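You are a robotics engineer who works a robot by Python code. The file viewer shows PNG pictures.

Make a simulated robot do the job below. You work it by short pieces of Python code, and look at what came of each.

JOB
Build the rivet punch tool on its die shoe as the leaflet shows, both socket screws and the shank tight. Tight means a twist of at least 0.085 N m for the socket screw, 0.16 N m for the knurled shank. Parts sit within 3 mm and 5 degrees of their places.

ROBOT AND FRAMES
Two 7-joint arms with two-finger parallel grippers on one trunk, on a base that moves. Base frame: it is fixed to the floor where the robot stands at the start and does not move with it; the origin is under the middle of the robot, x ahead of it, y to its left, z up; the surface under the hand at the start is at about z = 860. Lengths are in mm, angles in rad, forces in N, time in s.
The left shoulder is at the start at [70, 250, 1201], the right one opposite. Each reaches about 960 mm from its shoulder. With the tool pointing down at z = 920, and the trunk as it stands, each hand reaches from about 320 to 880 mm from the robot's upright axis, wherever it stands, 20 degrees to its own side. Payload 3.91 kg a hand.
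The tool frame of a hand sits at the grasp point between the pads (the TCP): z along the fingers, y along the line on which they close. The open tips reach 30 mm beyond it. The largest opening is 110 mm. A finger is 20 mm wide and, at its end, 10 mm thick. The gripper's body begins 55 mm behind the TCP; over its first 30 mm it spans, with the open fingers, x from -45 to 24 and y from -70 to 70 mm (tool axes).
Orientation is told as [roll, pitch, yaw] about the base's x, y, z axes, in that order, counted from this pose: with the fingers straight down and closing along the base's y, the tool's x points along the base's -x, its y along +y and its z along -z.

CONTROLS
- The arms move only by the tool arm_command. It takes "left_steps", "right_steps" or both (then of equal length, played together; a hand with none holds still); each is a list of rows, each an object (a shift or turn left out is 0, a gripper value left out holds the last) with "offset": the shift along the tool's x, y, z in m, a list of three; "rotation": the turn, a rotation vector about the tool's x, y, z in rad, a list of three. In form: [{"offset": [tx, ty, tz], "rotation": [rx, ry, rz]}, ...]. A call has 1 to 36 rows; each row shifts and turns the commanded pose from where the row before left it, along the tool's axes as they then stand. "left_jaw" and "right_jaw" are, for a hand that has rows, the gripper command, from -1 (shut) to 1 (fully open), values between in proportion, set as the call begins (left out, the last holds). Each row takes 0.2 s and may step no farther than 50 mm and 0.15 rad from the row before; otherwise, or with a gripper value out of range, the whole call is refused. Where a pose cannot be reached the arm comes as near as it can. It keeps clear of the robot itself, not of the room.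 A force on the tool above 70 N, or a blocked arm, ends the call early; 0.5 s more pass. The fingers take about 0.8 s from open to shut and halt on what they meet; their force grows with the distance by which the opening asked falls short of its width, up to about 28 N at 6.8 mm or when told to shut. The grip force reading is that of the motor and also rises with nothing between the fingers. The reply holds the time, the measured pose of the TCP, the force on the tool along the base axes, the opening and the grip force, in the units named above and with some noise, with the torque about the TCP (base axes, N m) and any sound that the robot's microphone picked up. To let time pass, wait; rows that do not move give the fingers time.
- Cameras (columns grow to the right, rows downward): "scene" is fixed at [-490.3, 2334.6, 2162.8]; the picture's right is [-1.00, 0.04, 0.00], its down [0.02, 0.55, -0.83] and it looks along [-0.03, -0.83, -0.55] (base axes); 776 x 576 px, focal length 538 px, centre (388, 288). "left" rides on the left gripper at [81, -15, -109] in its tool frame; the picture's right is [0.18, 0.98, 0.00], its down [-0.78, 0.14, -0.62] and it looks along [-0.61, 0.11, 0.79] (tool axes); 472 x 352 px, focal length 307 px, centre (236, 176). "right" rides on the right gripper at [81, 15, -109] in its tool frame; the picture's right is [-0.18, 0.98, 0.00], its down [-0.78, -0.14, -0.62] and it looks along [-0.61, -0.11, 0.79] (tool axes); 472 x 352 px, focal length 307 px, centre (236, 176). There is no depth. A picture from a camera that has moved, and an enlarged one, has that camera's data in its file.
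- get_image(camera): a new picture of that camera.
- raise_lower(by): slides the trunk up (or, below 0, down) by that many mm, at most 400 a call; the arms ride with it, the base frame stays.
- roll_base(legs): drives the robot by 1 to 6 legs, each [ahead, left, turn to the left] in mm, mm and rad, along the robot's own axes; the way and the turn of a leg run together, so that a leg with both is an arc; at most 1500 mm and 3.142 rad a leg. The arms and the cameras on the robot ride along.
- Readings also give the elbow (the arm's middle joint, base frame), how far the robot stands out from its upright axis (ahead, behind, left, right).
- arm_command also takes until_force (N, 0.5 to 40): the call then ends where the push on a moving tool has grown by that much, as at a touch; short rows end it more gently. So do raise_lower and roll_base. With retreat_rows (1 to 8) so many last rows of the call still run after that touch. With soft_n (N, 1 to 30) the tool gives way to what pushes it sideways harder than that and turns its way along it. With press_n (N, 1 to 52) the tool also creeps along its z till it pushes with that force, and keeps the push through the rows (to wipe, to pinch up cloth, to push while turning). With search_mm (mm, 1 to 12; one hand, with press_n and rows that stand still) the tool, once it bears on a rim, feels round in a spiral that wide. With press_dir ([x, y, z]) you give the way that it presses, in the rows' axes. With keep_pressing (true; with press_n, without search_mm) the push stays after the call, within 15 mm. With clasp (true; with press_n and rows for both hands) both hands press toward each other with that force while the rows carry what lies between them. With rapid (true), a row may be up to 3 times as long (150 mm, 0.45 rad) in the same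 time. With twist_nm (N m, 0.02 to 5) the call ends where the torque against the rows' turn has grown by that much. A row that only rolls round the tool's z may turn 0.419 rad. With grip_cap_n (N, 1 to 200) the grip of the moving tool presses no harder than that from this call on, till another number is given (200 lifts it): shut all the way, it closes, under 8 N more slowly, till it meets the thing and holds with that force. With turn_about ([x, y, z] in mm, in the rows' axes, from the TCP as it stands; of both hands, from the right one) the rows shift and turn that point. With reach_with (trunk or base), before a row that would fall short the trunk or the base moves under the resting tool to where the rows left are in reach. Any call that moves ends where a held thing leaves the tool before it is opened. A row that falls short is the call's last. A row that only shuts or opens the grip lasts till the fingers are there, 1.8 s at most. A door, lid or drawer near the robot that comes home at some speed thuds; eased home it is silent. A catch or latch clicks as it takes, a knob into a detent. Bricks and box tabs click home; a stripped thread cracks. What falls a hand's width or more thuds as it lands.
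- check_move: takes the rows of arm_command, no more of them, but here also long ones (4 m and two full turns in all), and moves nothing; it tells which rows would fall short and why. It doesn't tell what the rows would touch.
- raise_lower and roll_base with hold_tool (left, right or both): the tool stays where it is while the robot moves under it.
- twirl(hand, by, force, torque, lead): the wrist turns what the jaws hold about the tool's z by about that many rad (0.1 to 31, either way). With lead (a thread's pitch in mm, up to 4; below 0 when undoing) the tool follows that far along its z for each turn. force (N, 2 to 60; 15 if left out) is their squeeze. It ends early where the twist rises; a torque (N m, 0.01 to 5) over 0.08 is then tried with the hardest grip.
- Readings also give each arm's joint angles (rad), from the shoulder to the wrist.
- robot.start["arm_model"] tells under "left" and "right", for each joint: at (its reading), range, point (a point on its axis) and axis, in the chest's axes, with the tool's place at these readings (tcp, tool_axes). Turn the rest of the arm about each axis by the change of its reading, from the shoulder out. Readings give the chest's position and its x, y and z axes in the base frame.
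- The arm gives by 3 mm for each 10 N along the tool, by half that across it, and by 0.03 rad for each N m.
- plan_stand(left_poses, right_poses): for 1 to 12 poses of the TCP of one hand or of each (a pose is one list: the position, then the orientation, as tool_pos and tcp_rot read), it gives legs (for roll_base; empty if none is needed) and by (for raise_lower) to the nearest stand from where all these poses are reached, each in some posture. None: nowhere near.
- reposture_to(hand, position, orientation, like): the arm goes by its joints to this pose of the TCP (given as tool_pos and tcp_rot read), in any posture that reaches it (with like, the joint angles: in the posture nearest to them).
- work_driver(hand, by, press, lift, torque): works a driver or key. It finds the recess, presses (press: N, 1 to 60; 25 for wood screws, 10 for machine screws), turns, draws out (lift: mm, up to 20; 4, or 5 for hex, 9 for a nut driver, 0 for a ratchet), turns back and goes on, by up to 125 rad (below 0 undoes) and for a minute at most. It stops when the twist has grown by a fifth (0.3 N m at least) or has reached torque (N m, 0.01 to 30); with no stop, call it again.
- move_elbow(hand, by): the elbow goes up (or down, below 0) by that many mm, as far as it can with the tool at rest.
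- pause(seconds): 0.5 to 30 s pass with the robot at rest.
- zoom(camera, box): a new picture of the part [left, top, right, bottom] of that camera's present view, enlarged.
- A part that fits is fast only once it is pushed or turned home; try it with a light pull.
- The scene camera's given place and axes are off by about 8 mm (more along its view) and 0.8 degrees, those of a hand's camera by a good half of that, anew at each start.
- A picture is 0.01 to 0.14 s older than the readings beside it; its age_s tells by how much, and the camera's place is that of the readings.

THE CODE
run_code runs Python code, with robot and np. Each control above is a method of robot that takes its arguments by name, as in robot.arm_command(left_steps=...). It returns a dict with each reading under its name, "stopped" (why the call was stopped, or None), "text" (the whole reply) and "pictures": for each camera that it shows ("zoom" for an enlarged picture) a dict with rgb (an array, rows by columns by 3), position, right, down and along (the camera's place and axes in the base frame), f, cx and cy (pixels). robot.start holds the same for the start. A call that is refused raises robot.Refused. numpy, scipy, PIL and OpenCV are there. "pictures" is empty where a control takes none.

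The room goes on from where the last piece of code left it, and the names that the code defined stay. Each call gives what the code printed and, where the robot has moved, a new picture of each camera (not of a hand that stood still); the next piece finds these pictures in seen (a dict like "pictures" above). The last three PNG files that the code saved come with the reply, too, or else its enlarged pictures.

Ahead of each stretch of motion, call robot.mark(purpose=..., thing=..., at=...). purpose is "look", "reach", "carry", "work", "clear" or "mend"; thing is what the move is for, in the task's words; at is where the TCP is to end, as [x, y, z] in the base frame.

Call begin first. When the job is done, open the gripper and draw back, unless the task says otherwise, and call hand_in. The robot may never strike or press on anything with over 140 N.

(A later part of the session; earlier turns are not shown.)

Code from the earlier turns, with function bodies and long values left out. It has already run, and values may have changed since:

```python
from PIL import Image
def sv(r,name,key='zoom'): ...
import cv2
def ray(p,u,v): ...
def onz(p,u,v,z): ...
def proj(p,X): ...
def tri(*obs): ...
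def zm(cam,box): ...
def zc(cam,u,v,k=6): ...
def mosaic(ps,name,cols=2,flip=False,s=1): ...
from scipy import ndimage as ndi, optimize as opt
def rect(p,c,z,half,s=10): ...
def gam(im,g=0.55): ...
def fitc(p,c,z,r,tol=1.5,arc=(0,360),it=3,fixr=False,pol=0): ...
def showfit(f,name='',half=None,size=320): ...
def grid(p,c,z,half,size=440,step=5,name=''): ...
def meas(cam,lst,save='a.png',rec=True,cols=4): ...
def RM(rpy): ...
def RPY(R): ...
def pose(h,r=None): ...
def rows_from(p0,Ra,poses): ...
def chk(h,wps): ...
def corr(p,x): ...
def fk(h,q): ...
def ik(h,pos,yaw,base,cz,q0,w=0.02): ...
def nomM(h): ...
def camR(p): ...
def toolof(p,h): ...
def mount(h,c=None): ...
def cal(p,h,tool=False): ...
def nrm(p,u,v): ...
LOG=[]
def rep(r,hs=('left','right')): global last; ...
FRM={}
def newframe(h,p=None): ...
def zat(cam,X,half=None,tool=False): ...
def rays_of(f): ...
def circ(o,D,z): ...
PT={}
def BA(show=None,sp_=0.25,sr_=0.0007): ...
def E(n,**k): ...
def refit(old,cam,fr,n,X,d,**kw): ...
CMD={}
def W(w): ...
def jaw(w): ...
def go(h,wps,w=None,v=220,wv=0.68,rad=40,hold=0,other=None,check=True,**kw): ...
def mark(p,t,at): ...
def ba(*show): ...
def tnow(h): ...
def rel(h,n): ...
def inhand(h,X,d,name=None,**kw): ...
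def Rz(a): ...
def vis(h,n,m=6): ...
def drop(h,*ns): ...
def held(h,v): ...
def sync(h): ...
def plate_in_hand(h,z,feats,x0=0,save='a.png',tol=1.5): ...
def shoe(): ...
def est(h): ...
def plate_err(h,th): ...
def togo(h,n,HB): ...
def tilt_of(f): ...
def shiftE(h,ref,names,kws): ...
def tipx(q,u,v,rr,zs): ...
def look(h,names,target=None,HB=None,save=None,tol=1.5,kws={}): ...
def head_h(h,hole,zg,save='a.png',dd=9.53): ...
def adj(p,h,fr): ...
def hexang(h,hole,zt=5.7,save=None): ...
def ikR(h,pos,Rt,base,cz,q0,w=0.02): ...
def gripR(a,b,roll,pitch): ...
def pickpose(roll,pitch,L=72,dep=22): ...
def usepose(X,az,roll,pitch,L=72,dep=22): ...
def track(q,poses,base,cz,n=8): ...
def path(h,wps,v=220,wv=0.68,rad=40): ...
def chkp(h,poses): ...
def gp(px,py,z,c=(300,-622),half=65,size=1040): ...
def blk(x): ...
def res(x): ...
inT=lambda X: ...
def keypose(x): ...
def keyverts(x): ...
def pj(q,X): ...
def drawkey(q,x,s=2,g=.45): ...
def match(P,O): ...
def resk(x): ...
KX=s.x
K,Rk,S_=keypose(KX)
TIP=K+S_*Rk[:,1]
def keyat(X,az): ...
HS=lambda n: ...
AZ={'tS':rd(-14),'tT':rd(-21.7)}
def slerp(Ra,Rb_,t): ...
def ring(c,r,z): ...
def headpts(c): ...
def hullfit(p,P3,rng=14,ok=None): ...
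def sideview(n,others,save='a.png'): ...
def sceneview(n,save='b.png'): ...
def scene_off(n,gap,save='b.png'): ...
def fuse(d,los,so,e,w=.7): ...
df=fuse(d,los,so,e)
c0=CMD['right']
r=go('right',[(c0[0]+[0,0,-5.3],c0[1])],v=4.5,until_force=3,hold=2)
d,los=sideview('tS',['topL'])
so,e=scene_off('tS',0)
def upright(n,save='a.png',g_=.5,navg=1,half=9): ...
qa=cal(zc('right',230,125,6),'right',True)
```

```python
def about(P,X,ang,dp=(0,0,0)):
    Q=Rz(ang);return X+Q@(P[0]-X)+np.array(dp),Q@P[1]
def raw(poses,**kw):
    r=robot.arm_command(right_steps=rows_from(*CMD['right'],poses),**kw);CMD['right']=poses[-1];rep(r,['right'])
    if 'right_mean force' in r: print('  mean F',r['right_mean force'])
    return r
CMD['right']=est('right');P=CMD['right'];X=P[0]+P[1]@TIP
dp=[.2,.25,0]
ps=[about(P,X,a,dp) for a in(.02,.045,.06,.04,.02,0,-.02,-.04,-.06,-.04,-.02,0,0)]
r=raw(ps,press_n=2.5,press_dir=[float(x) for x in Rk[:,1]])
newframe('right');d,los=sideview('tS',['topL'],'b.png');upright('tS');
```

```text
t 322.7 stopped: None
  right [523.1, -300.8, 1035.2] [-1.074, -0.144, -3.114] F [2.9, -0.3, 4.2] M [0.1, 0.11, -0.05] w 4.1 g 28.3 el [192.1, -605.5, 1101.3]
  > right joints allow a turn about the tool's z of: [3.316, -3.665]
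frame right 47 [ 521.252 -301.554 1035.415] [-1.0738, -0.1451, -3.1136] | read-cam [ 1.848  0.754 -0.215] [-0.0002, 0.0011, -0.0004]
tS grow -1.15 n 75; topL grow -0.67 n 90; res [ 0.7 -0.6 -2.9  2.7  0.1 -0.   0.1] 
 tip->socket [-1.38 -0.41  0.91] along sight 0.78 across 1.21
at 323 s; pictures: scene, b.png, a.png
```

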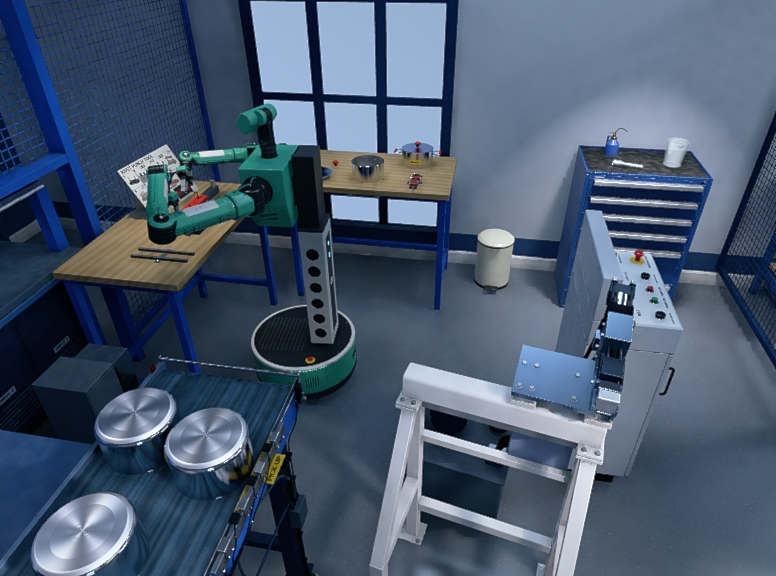

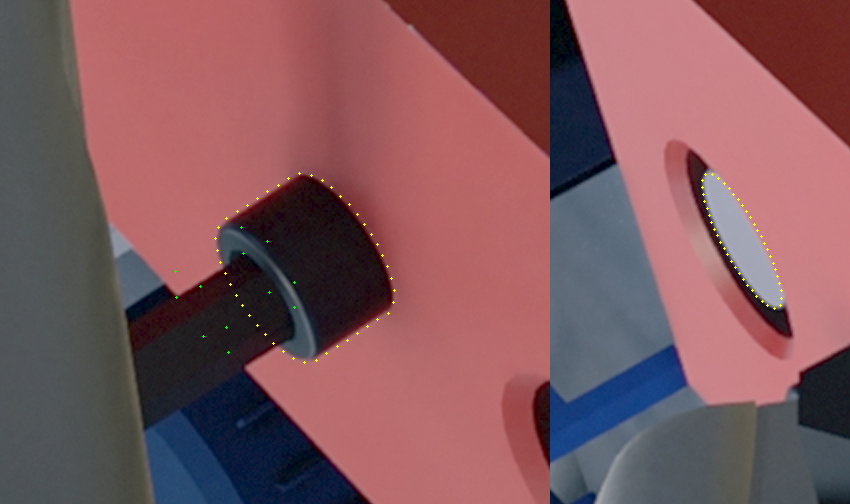

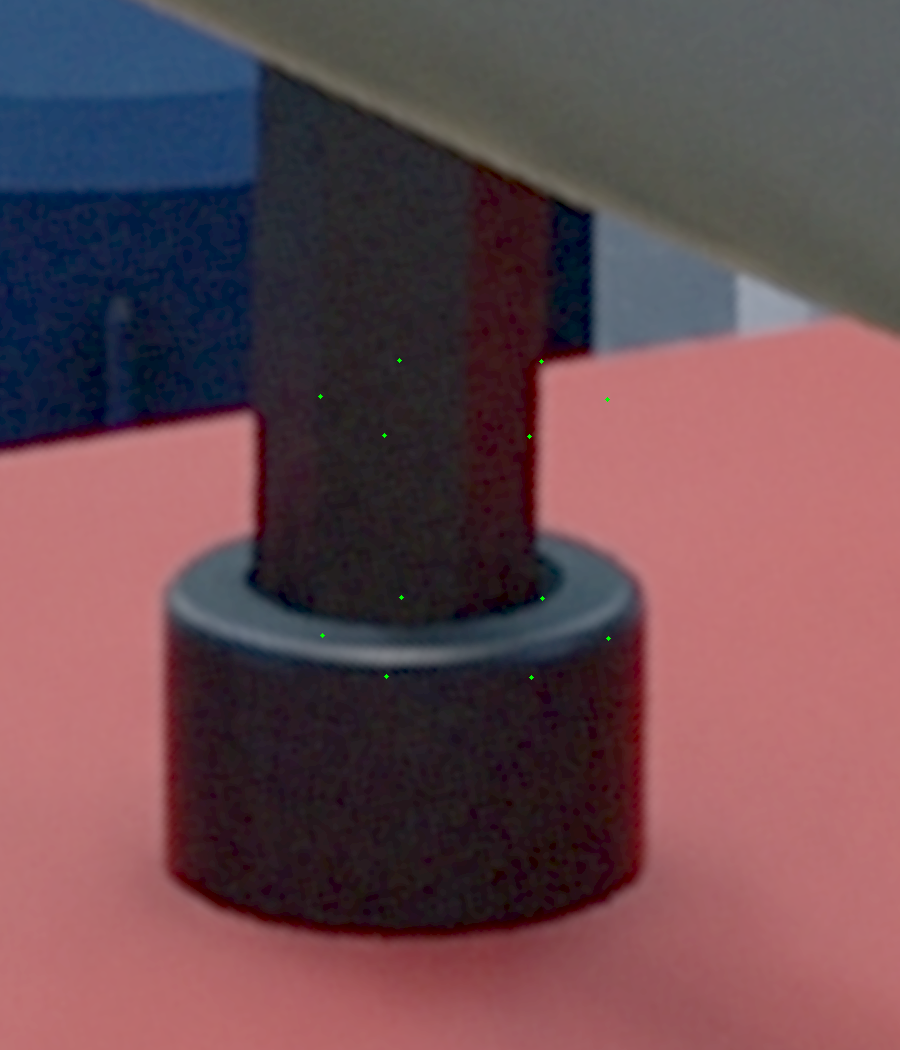

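```python
PD=[float(x) for x in Rk[:,1]]
P=CMD['right'];X=P[0]+P[1]@TIP
ps=[about(P,X,0,dp) for dp in([.4,.05,0],[.8,.1,0],[.8,.1,0],[.8,.1,0],[.8,.1,0],[.8,.1,0])]
r=raw(ps,press_n=2.5,press_dir=PD)
newframe('right');d,los=sideview('tS',['topL'],'b.png');upright('tS');so,e=scene_off('tS',0,'b.png')
```

```text
t 324.1 stopped: None
  right [523.5, -300.5, 1034.9] [-1.068, -0.152, -3.115] F [2.6, -1.4, 2.1] M [0.06, 0.1, 0.03] w 4.1 g 27.9 el [191.6, -607.1, 1101.3]
  > right joints allow a turn about the tool's z of: [3.316, -3.665]
  mean F [1.55, -0.88, 2.15]
frame right 48 [ 521.588 -301.323 1035.124] [-1.0678, -0.1512, -3.1144] | read-cam [ 1.912  0.823 -0.224] [-0.0002, -0.0008, -0.0006]
tS grow -1.14 n 76; topL grow -0.63 n 90; res [ 0.7 -0.7 -3.1  2.9 -0.   0.   0.1] 
 tip->socket [-1.51 -0.4   0.95] along sight 0.89 across 1.29
scene: head 2.19 (9.1) key 2.33 (4.5) -> -0.13
at 324 s; pictures: scene, a.png, b.png
```

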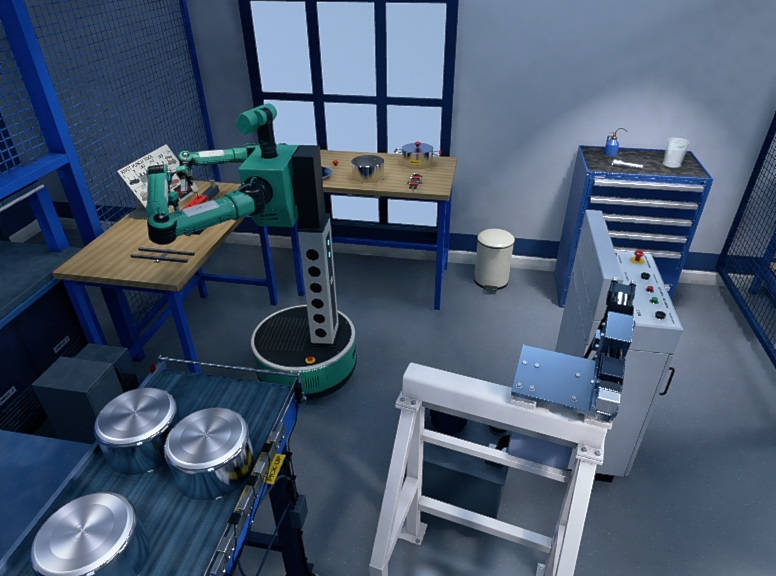

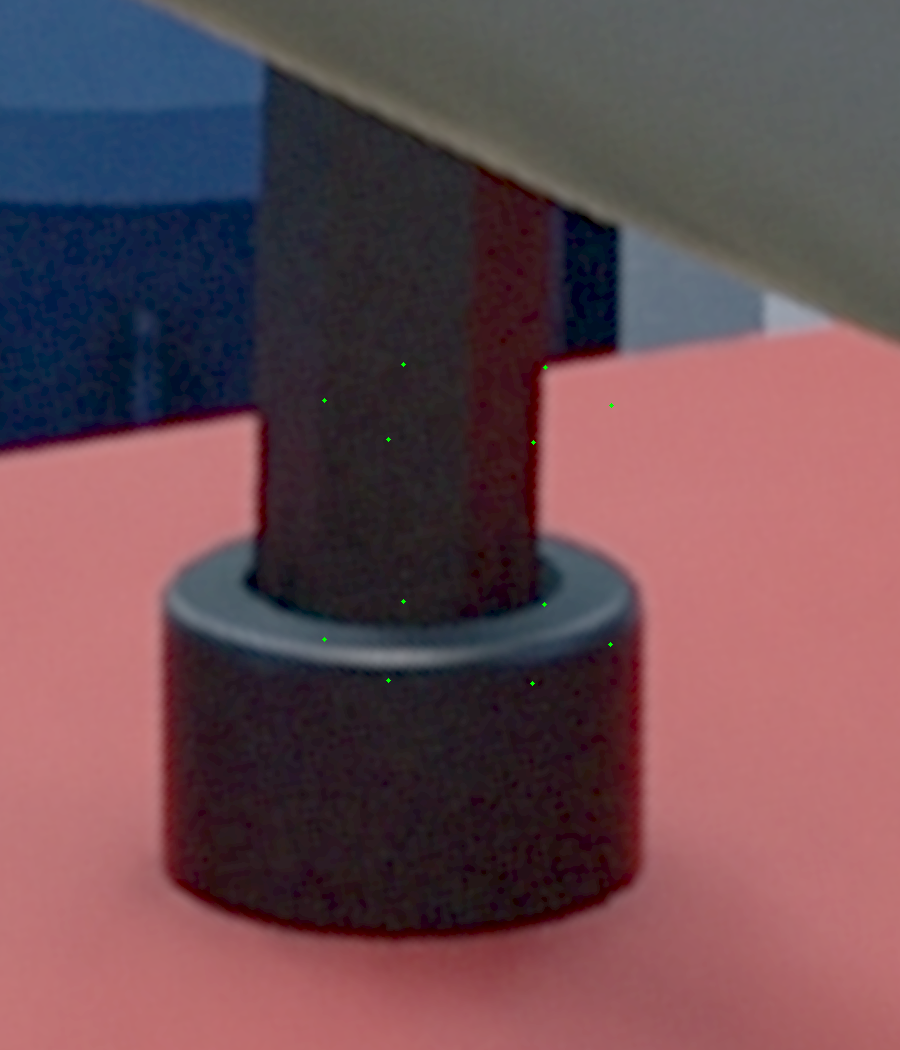

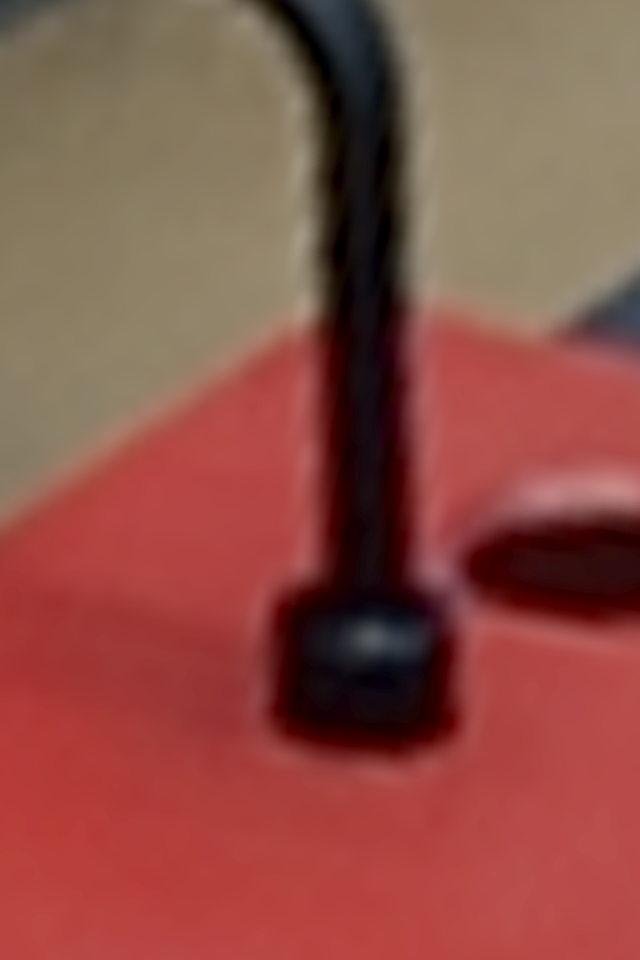

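```python
P=CMD['right'];X=P[0]+P[1]@TIP
ps=[about(P,X,0,np.array([.9,-.35,0])*k) for k in(.35,.7,1,1,1,1,1)]
r=raw(ps,press_n=3.2,press_dir=PD)
newframe('right');d,los=sideview('tS',['topL'],'b.png');upright('tS');so,e=scene_off('tS',0,'b.png')
```

```text
t 325.7 stopped: None
  right [521.3, -301.3, 1031.6] [-1.068, -0.152, -3.115] F [-1.1, 0.3, 1.6] M [0.09, 0.18, -0.02] w 4.2 g 28.4 el [195.0, -604.5, 1100.1]
  > right joints allow a turn about the tool's z of: [3.316, -3.491]
  mean F [-1.69, 0.53, 0.82]
frame right 49 [ 522.39  -301.491 1032.181] [-1.0681, -0.1526, -3.1158] | read-cam [-1.09   0.191 -0.581] [0.0001, 0.0006, 0.0008]
tS grow -1.04 n 75; topL grow -0.80 n 90; res [ 0.8 -0.8 -3.8  3.2 -1.  -0.6 -0.1] 
 tip->socket [-1.66 -0.52  3.75] along sight 0.92 across 1.48
scene: head 2.17 (9.1) key 1.98 (4.5) -> 0.19
at 326 s; pictures: scene, a.png, b.png
```

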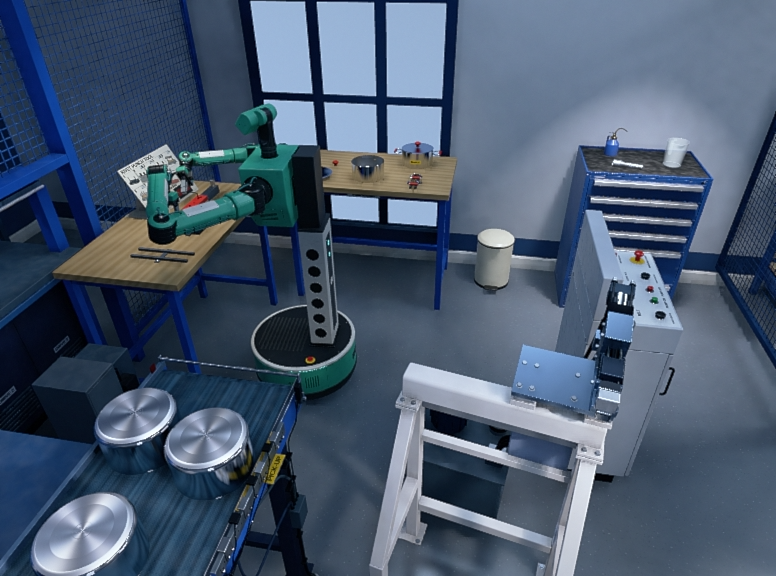

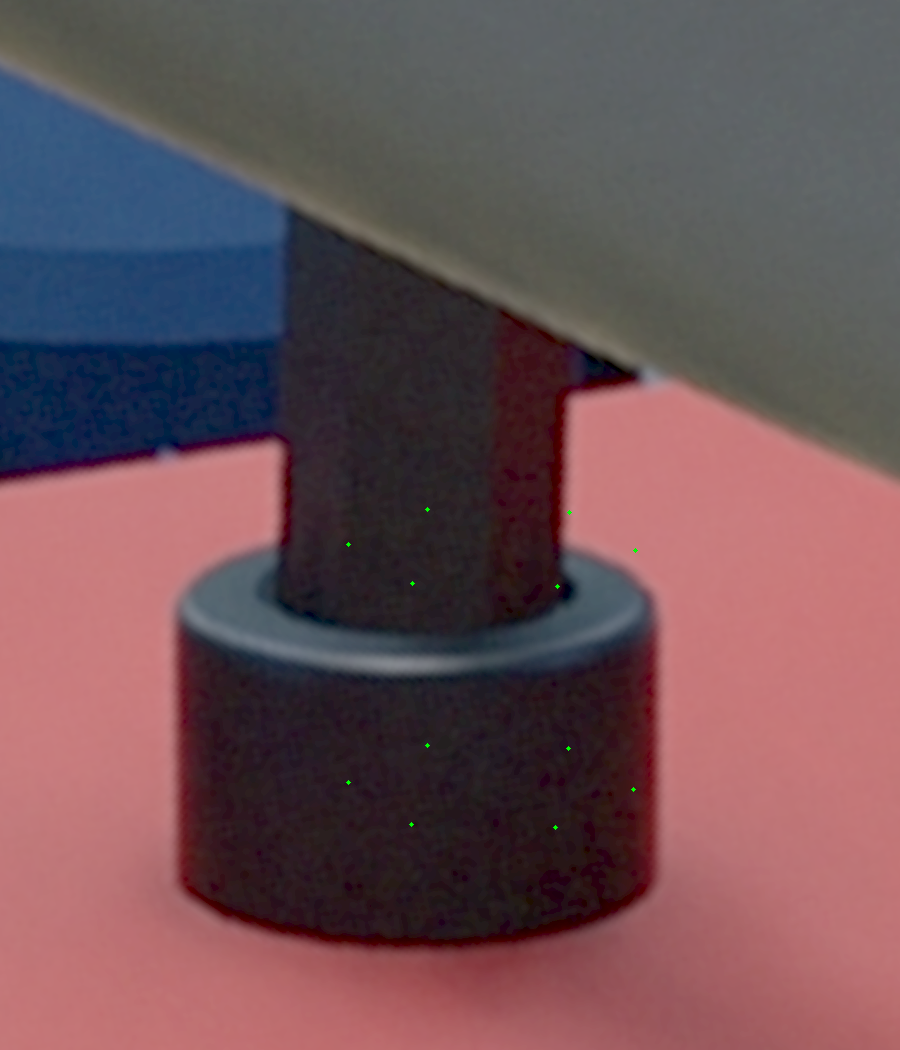

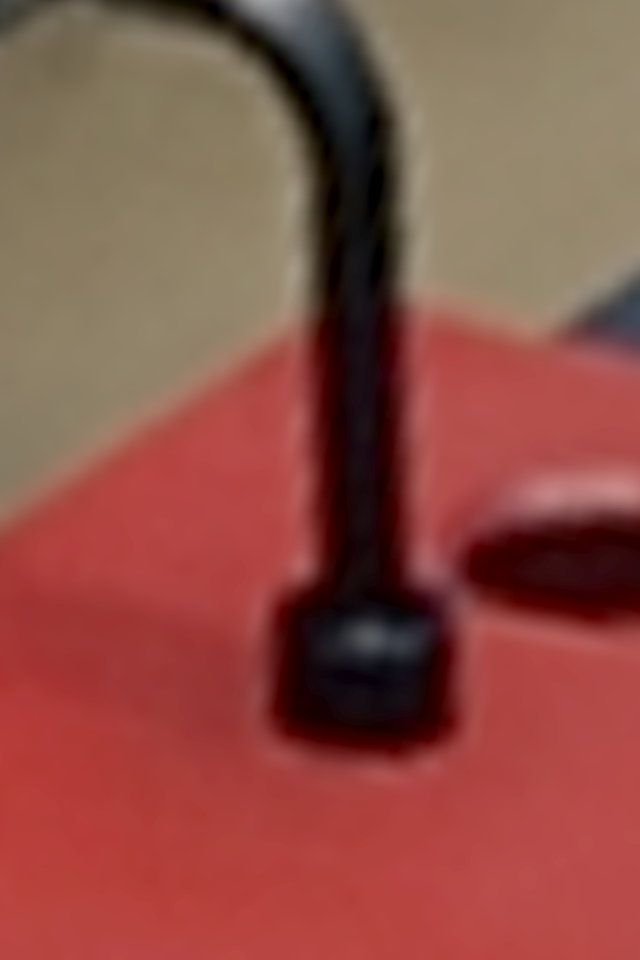

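```python
TIP2=TIP+est('right')[1].T@np.array([-1.66,-.52,.3]);print(TIP2)
def twist(r):
    F=np.array(r.get('right_mean force',r['right_force']));rr=-(RM(r['right_tcp_rot'])@TIP2)/1000
    lv=np.cross(rr,F)[2];a=RM(r['right_tcp_rot'])@Rk[:,0]
    print('  lever %.3f + couple %.2f = %.3f  az %.1f'%(lv,r['right_moment'][2],lv+r['right_moment'][2],np.degrees(np.arctan2(a[1],a[0]))));return lv+r['right_moment'][2]
def swing(ang,step=.006,dp=(0,0,0),**kw):
    P=CMD['right'];X=P[0]+P[1]@TIP2;n=int(np.ceil(abs(ang)/step))
    ps=[about(P,X,ang*k/n,np.array(dp)*min(1,k/3)) for k in range(1,n+1)];ps+=[ps[-1]]*4
    r=raw(ps,**kw)
    if r['stopped']: newframe('right');CMD['right']=est('right')
    return r,twist(r)
newframe('right');CMD['right']=est('right')
r,tq=swing(-.1,.005,dp=(-.2,.05,0),until_force=2.5)
newframe('right');upright('tS');
```

```text
[-66.536  28.324  57.147]
frame right 50 [ 522.39  -301.491 1032.181] [-1.0681, -0.1526, -3.1158] | read-cam [-1.09   0.191 -0.581] [0.0001, 0.0006, 0.0008]
t 327.8 stopped: stopped in row 8 (right hand): the force on the tool changed by as much as was asked; the commanded pose now lies on the row's line, as far along as the tool got
  right [521.5, -302.7, 1031.8] [-1.068, -0.148, 3.139] F [0.3, 0.5, 0.5] M [0.02, 0.09, -0.01] w 4.2 g 28.1 el [187.9, -608.9, 1099.5]
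  > right joints allow a turn about the tool's z of: [3.142, -3.665]
  > stopped in row 8 (right hand): the force on the tool changed by as much as was asked; the commanded pose now lies on the row's line, as far along as the tool got
frame right 51 [ 521.345 -302.455 1032.373] [-1.0701, -0.1502, 3.1392] | read-cam [ 0.155 -0.245 -0.573] [0.0021, 0.0022, -0.0002]
  lever 0.048 + couple -0.01 = 0.038  az -15.7
frame right 52 [ 521.345 -302.455 1032.373] [-1.0701, -0.1502, 3.1392] | read-cam [ 0.155 -0.245 -0.573] [0.0021, 0.0022, -0.0002]
at 328 s; pictures: scene, a.png
```

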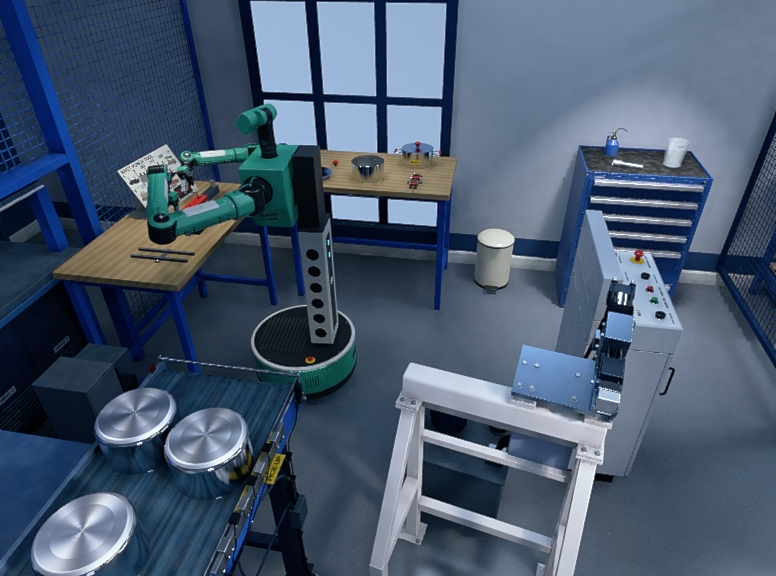

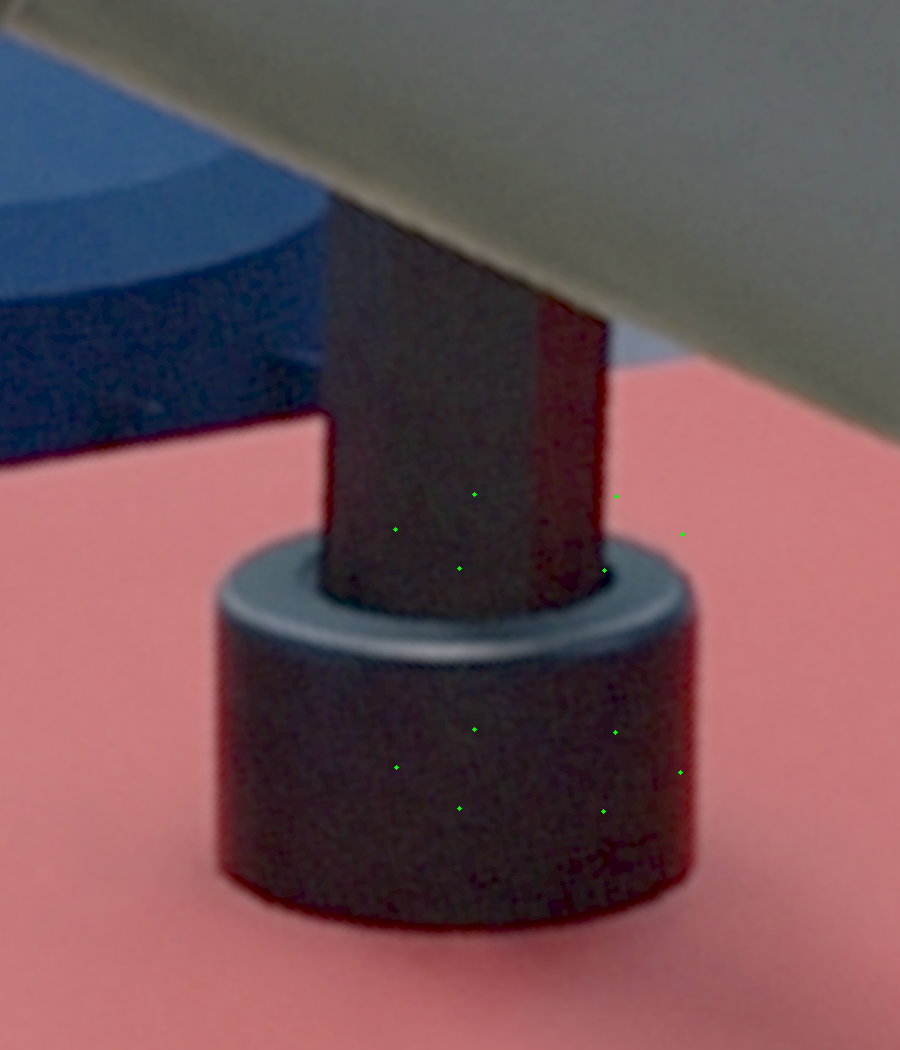

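```python
def tighten(goal=.17,maxang=.25,first=.02):
    tot=0;st=first;prev=None
    while tot<maxang:
        r,tq=swing(-st,max(.005,st/6),until_force=5);tot+=st
        if r['stopped'] or tq>=goal or 'crack' in r['text']: break
        if prev is not None and tq>.05 and tq-prev<.04: st=min(.06,st*1.5)
        prev=tq
    print('total',tot);return r,tq
r,tq=tighten()
newframe('right');upright('tS');
```

```text
t 329.5 stopped: None
  right [521.5, -303.7, 1032.3] [-1.072, -0.151, 3.119] F [-0.5, -1.1, 3.7] M [0.13, 0.25, 0.02] w 4.2 g 28.2 el [181.7, -610.7, 1101.7]
  > right joints allow a turn about the tool's z of: [3.142, -3.665]
  mean F [-0.3, -0.44, 2.65]
  lever -0.044 + couple 0.02 = -0.024  az -16.9
t 331.3 stopped: None
  right [519.8, -306.9, 1031.7] [-1.073, -0.15, 3.091] F [1.1, -0.5, 3.4] M [0.15, 0.23, 0.02] w 4.2 g 28.4 el [178.2, -613.7, 1103.5]
  > right joints allow a turn about the tool's z of: [3.142, -3.665]
  mean F [1.63, 0.24, 3.13]
  lever 0.083 + couple 0.02 = 0.103  az -18.5
t 333.1 stopped: None
  right [519.2, -307.2, 1031.8] [-1.072, -0.154, 3.072] F [0.2, -0.2, 1.9] M [0.15, 0.17, 0.03] w 4.2 g 28.2 el [177.9, -612.3, 1101.1]
  > right joints allow a turn about the tool's z of: [3.142, -3.665]
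  mean F [1.01, -0.19, 2.61]
  lever 0.029 + couple 0.03 = 0.059  az -19.6
t 335.3 stopped: None
  right [518.3, -308.4, 1031.3] [-1.07, -0.15, 3.043] F [-0.6, 0.3, 1.9] M [0.1, 0.13, 0.0] w 4.2 g 28.4 el [168.9, -616.8, 1103.2]
  > right joints allow a turn about the tool's z of: [3.142, -3.665]
  mean F [-0.4, 0.36, 1.78]
  lever 0.008 + couple 0.00 = 0.008  az -21.2
t 337.5 stopped: None
  right [517.7, -311.0, 1031.5] [-1.075, -0.15, 3.02] F [0.7, 0.2, 3.9] M [0.2, 0.15, 0.11] w 4.2 g 28.2 el [165.9, -621.3, 1104.8]
  > right joints allow a turn about the tool's z of: [3.142, -3.665]
  mean F [0.03, 0.04, 3.51]
  lever 0.004 + couple 0.11 = 0.114  az -22.6
t 339.7 stopped: None
  right [515.2, -313.2, 1032.7] [-1.068, -0.15, 2.988] F [0.0, -0.4, 1.9] M [0.15, 0.05, 0.07] w 4.1 g 27.5 el [159.5, -626.6, 1103.5]
  > right joints allow a turn about the tool's z of: [3.142, -3.665]
  mean F [0.56, 0.25, 2.69]
  lever 0.043 + couple 0.07 = 0.113  az -24.3
t 341.9 stopped: None
  right [513.9, -315.7, 1032.0] [-1.069, -0.147, 2.942] F [0.7, 0.0, 2.7] M [0.06, 0.07, 0.13] w 4.1 g 27.8 el [151.2, -626.1, 1104.2]
  > right joints allow a turn about the tool's z of: [3.142, -3.665]
  mean F [0.51, 0.29, 2.54]
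  lever 0.044 + couple 0.13 = 0.174  az -27.0
total 0.195
frame right 53 [ 511.555 -316.409 1031.645] [-1.0704, -0.1472, 2.9445] | read-cam [2.345 0.709 0.355] [0.0014, 0.0002, -0.0025]
at 342 s; pictures: scene, right, a.png
```

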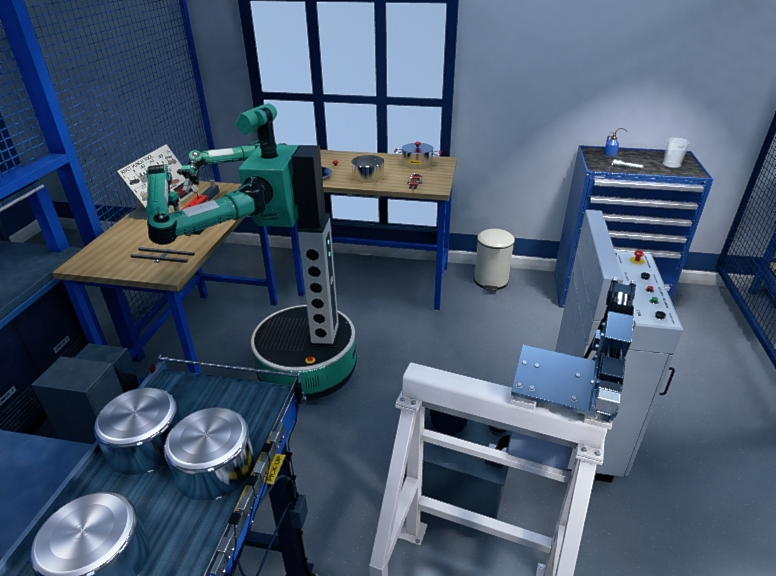

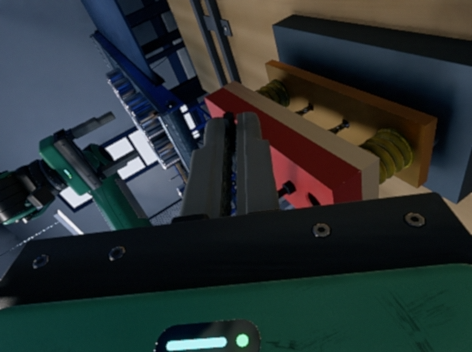

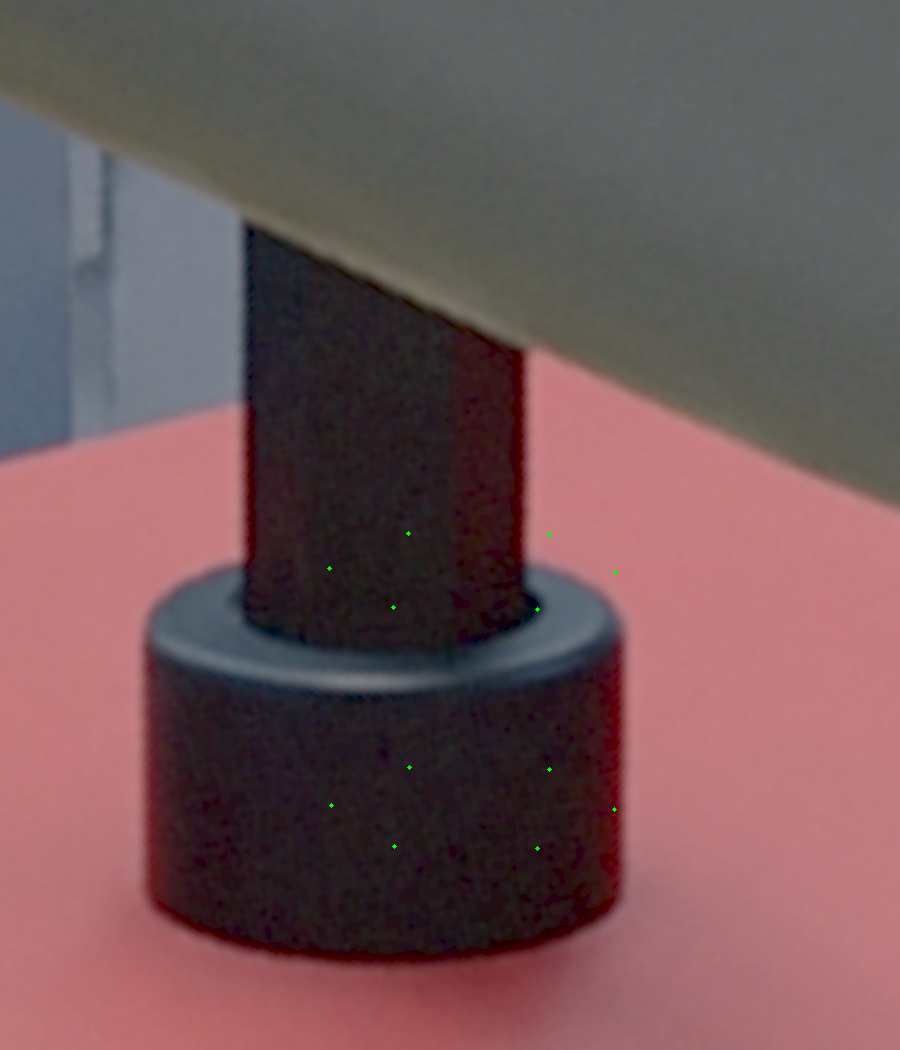

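```python
def avg_twist(n=6):
    import io,contextlib
    v=[]
    with contextlib.redirect_stdout(io.StringIO()):
        for i in range(n):
            r=rep(robot.pause(seconds=.5),['right']);v.append(twist(r))
    print(np.round(v,3),'mean %.3f'%np.mean(v),r['right_mean force']);return np.mean(v)
avg_twist()
```

```text
[0.17  0.124 0.159 0.136 0.098 0.103] mean 0.132 [0.54, -0.38, 2.85]
at 345 s; pictures: scene
```

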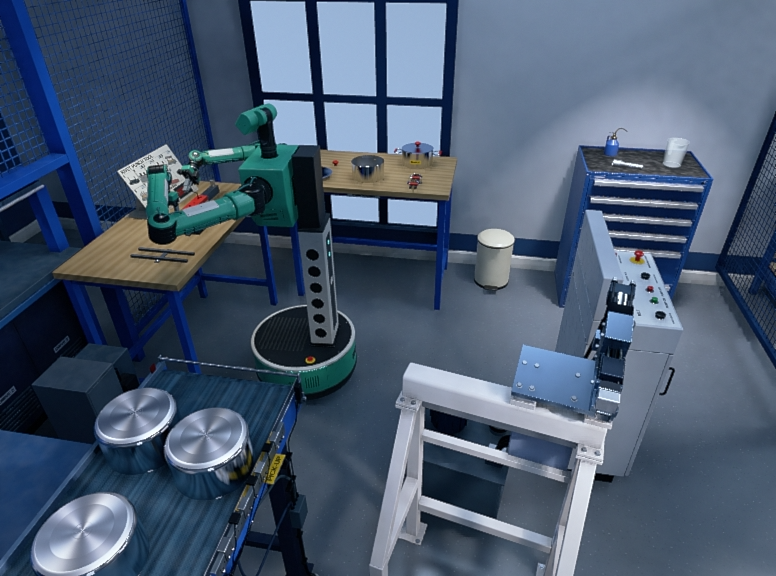

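```python
r,tq=swing(-.06,.01,until_force=4)
avg_twist(4)
newframe('right');upright('tS');
```

```text
t 347.1 stopped: None
  right [509.3, -319.8, 1032.2] [-1.071, -0.145, 2.88] F [1.7, 1.8, 2.2] M [0.07, -0.01, 0.04] w 4.1 g 27.7 el [134.9, -636.7, 1107.5]
  > right joints allow a turn about the tool's z of: [2.618, -3.665]
  mean F [1.59, 0.74, 3.46]
  lever 0.132 + couple 0.04 = 0.172  az -30.6
[0.154 0.214 0.097 0.109] mean 0.144 [1.63, 0.33, 3.01]
frame right 54 [ 507.571 -320.979 1031.106] [-1.0723, -0.1468, 2.8804] | read-cam [1.729 0.979 0.994] [0.0013, -0.0002, -0.0004]
at 349 s; pictures: scene, right, a.png
```

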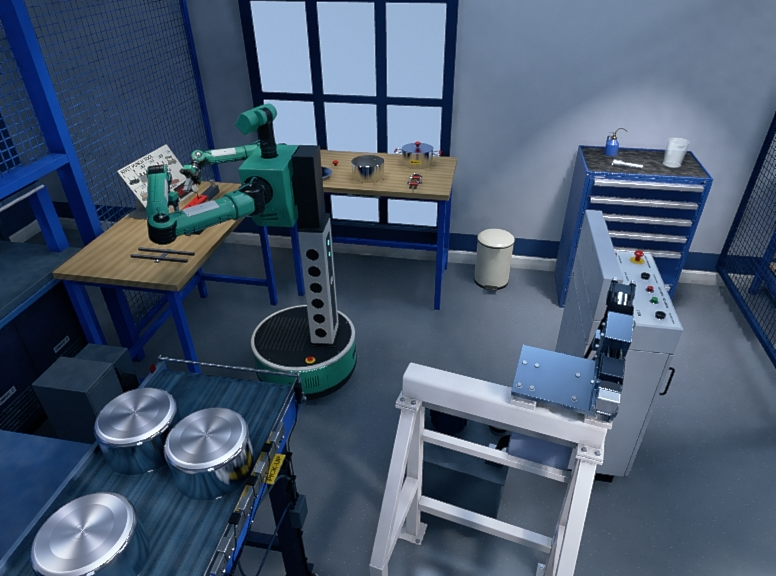

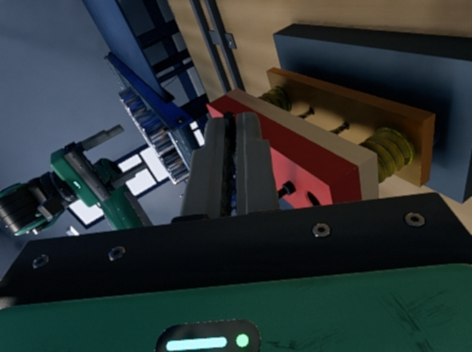

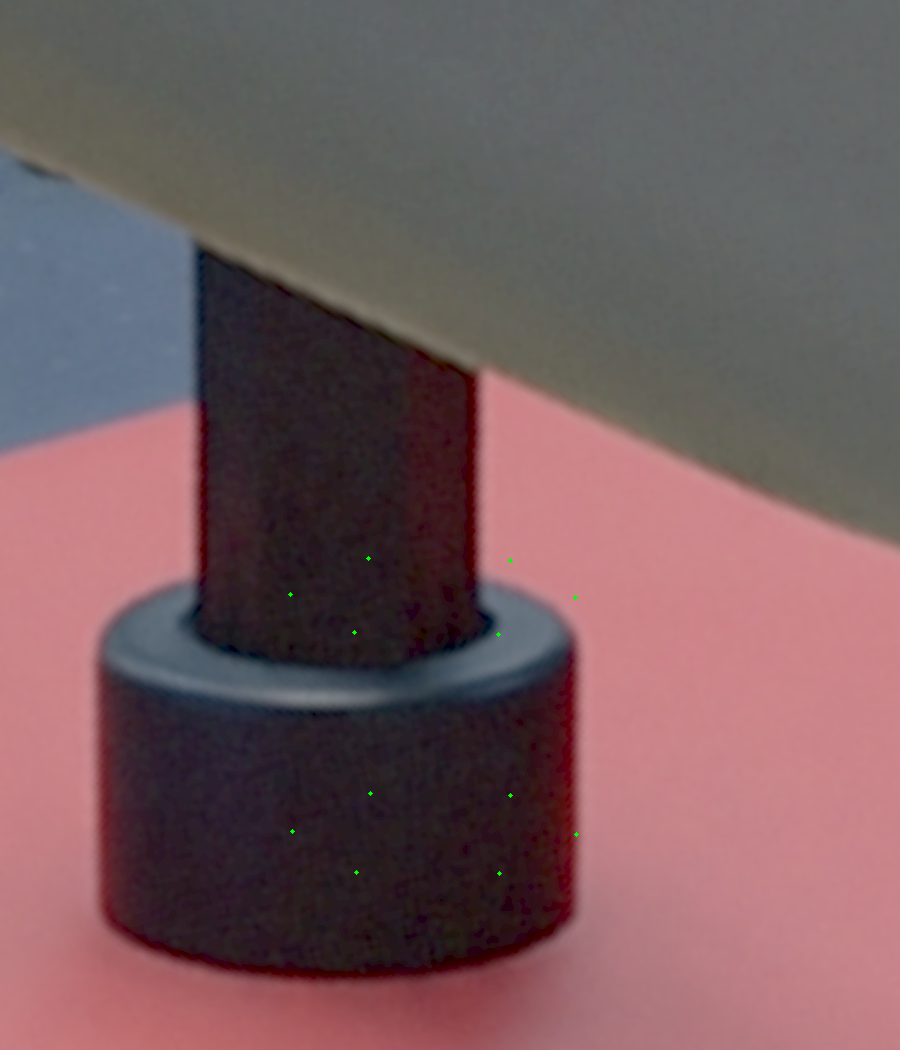

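```python
CMD['right']=est('right');P=CMD['right'];X=P[0]+P[1]@TIP2
KX1=KX.copy();TIP1=TIP.copy()
KX=KX1+[0,0,-.026,0,0,0,0];K,Rk,S_=keypose(KX);TIP=K+S_*Rk[:,1];print(TIP,TIP2)
u0=keyat(HS('tT')+[0,0,20],AZ['tT']);u1=keyat(HS('tT')+[0,0,6],AZ['tT'])
mark('carry','hex key',u1[0]+[0,0,-9])
ps=[about(P,X,.02,[0,0,.3]),about(P,X,.045,[0,0,1]),about(P,X,.055,[0,0,3]),about(P,X,.055,[0,0,7])]
CMD['right']=ps[-1];ps+=path('right',[about(P,X,.055,[0,0,24]),u0,u1],110,.68,12);CMD['right']=P
chkp('right',ps)
r=raw(ps+[ps[-1]]*3)
newframe('right')
qa=cal(zc('right',230,125,6),'right',True);qb=cal(zc('right',290,180,6),'right',True)
Image.fromarray(drawkey(qb,KX,2,.5)).save('c.png')
t,R=est('right');print(HS('tT')-(t+R@TIP))
so,e=scene_off('tT',6)
```

```text
[-65.789  28.13   55.916] [-66.536  28.324  57.147]
every row is in reach
t 352.2 stopped: None
  right [534.7, -220.7, 1041.5] [-1.06, -0.136, 3.004] F [-0.5, -0.4, 0.0] M [-0.01, -0.02, 0.01] w 4.1 g 28.0 el [212.8, -587.9, 1097.8]
  > right joints allow a turn about the tool's z of: [3.316, -3.84]
  mean F [0.26, 0.0, -0.5]
frame right 55 [ 534.139 -220.054 1041.555] [-1.0614, -0.1334, 3.0045] | read-cam [ 0.561 -0.646 -0.055] [0.0014, -0.0026, -0.0005]
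[-0.889 -0.55  -5.356]
scene: head 1.82 (9.1) key 1.35 (4.8) -> 0.47
at 352 s; pictures: scene, right, c.png, b.png
```

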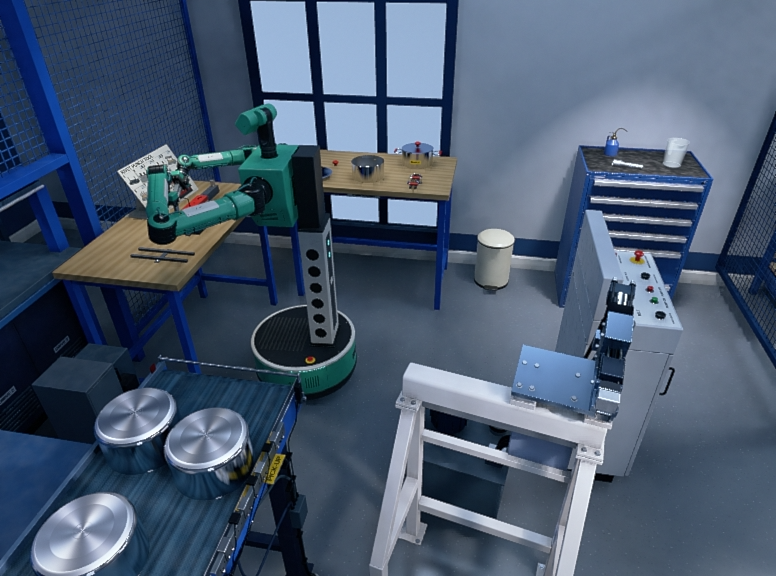

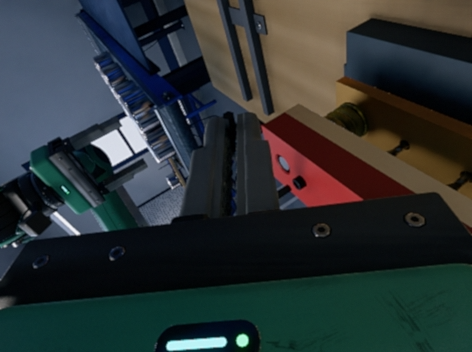

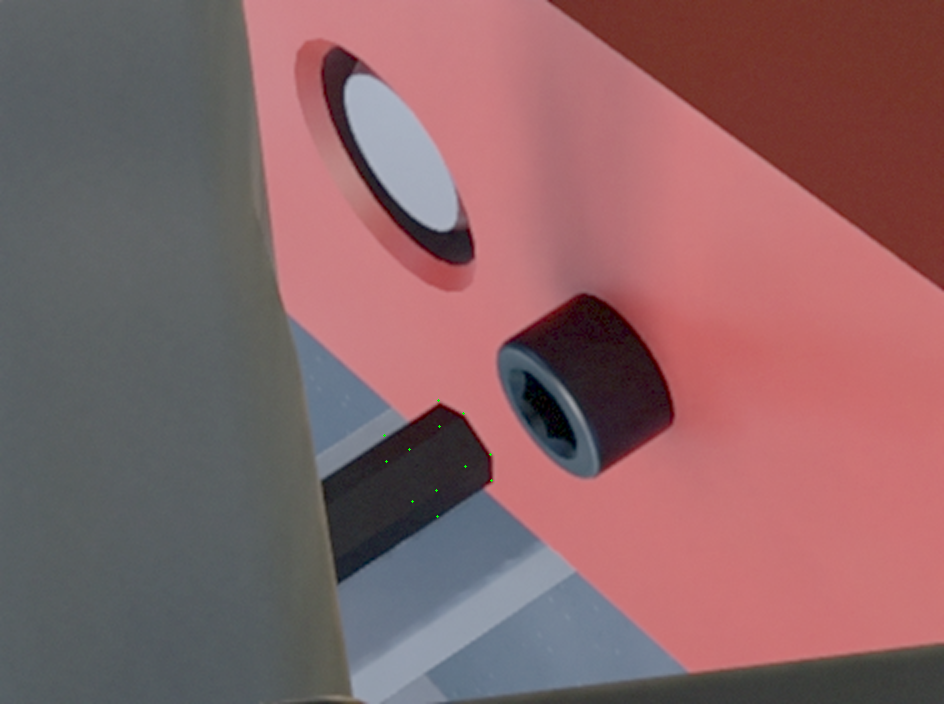

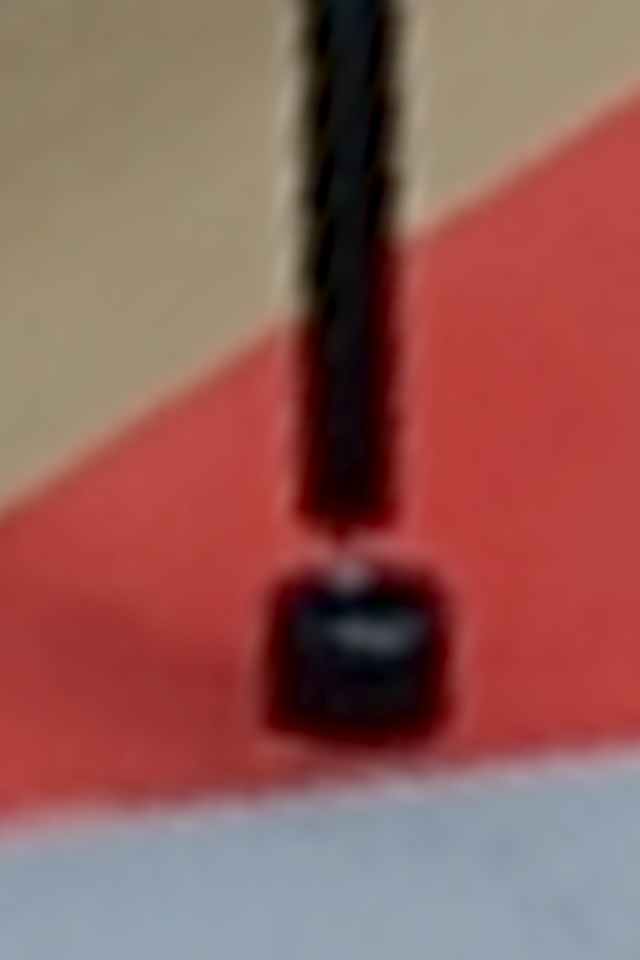

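```python
bias=[]
for r_ in LOG[-22:-1]:
    if abs(r_['right_tool_pos'][2]-1032)<1.2:
        R=RM(r_['right_tcp_rot']);bias.append(HS('tS')-(np.array(r_['right_tool_pos'])+R@TIP))
print('in-socket bias by readings',np.mean(bias,0),np.std(bias,0))
for f_ in(49,51,53,54):
    t,R=toolof(FRM[('right',f_)],'right');print(HS('tS')-(t+R@TIP))
d,los=sideview('tT',['topL']);df=fuse(d,los,so+.17,e)
mark('work','left socket screw, with the hex key',CMD['right'][0]+df+[0,0,-3])
r=go('right',[(CMD['right'][0]+df+[0,0,1.8],CMD['right'][1])],v=12,hold=1)
newframe('right');d,los=sideview('tT',['topL'],'c.png');so,e=scene_off('tT',-d[2]);df=fuse(d,los,so+.17,e);upright('tT');
```

```text
in-socket bias by readings [-1.048  0.359  2.935] [0.659 0.402 0.304]
[-0.572  1.567  2.419]
[-0.61   0.366  2.333]
[0.766 0.941 3.271]
[1.421 1.406 3.773]
tT grow -1.04 n 90; topL grow 0.54 n 90; res [ 1.1 -1.1 -4.   4.1  0.  -0.4  0.1] 
 tip->socket [-0.86 -0.93 -5.06] along sight -0.15 across 1.26
along sight by scene -1.64 fused [-0.18 -1.73 -4.77]
t 353.3 stopped: None
  right [533.5, -220.4, 1037.9] [-1.06, -0.136, 3.003] F [-0.2, 0.2, -0.3] M [-0.01, 0.03, 0.02] w 4.1 g 27.8 el [210.8, -594.3, 1096.1]
  > right joints allow a turn about the tool's z of: [3.316, -3.84]
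  rows 4 read-cmd [-0.1  2.  -1.2] [ 4. -1. -8.]
frame right 56 [ 533.035 -220.864 1039.91 ] [-1.0639, -0.1347, 3.0046] | read-cam [ 0.465  0.464 -2.01 ] [0.0039, -0.0013, -0.0016]
tT grow -1.32 n 78; topL grow 0.47 n 90; res [ 1.2 -1.  -4.   3.4 -0.   0.4  1.3] 
 tip->socket [ 0.23 -0.03 -1.49] along sight -0.17 across -0.15
scene: head 1.83 (9.2) key 2.46 (4.8) -> -0.63
along sight by scene -0.98 fused [ 0.59 -0.47 -1.33]
at 353 s; pictures: scene, right, c.png, b.png, a.png
```

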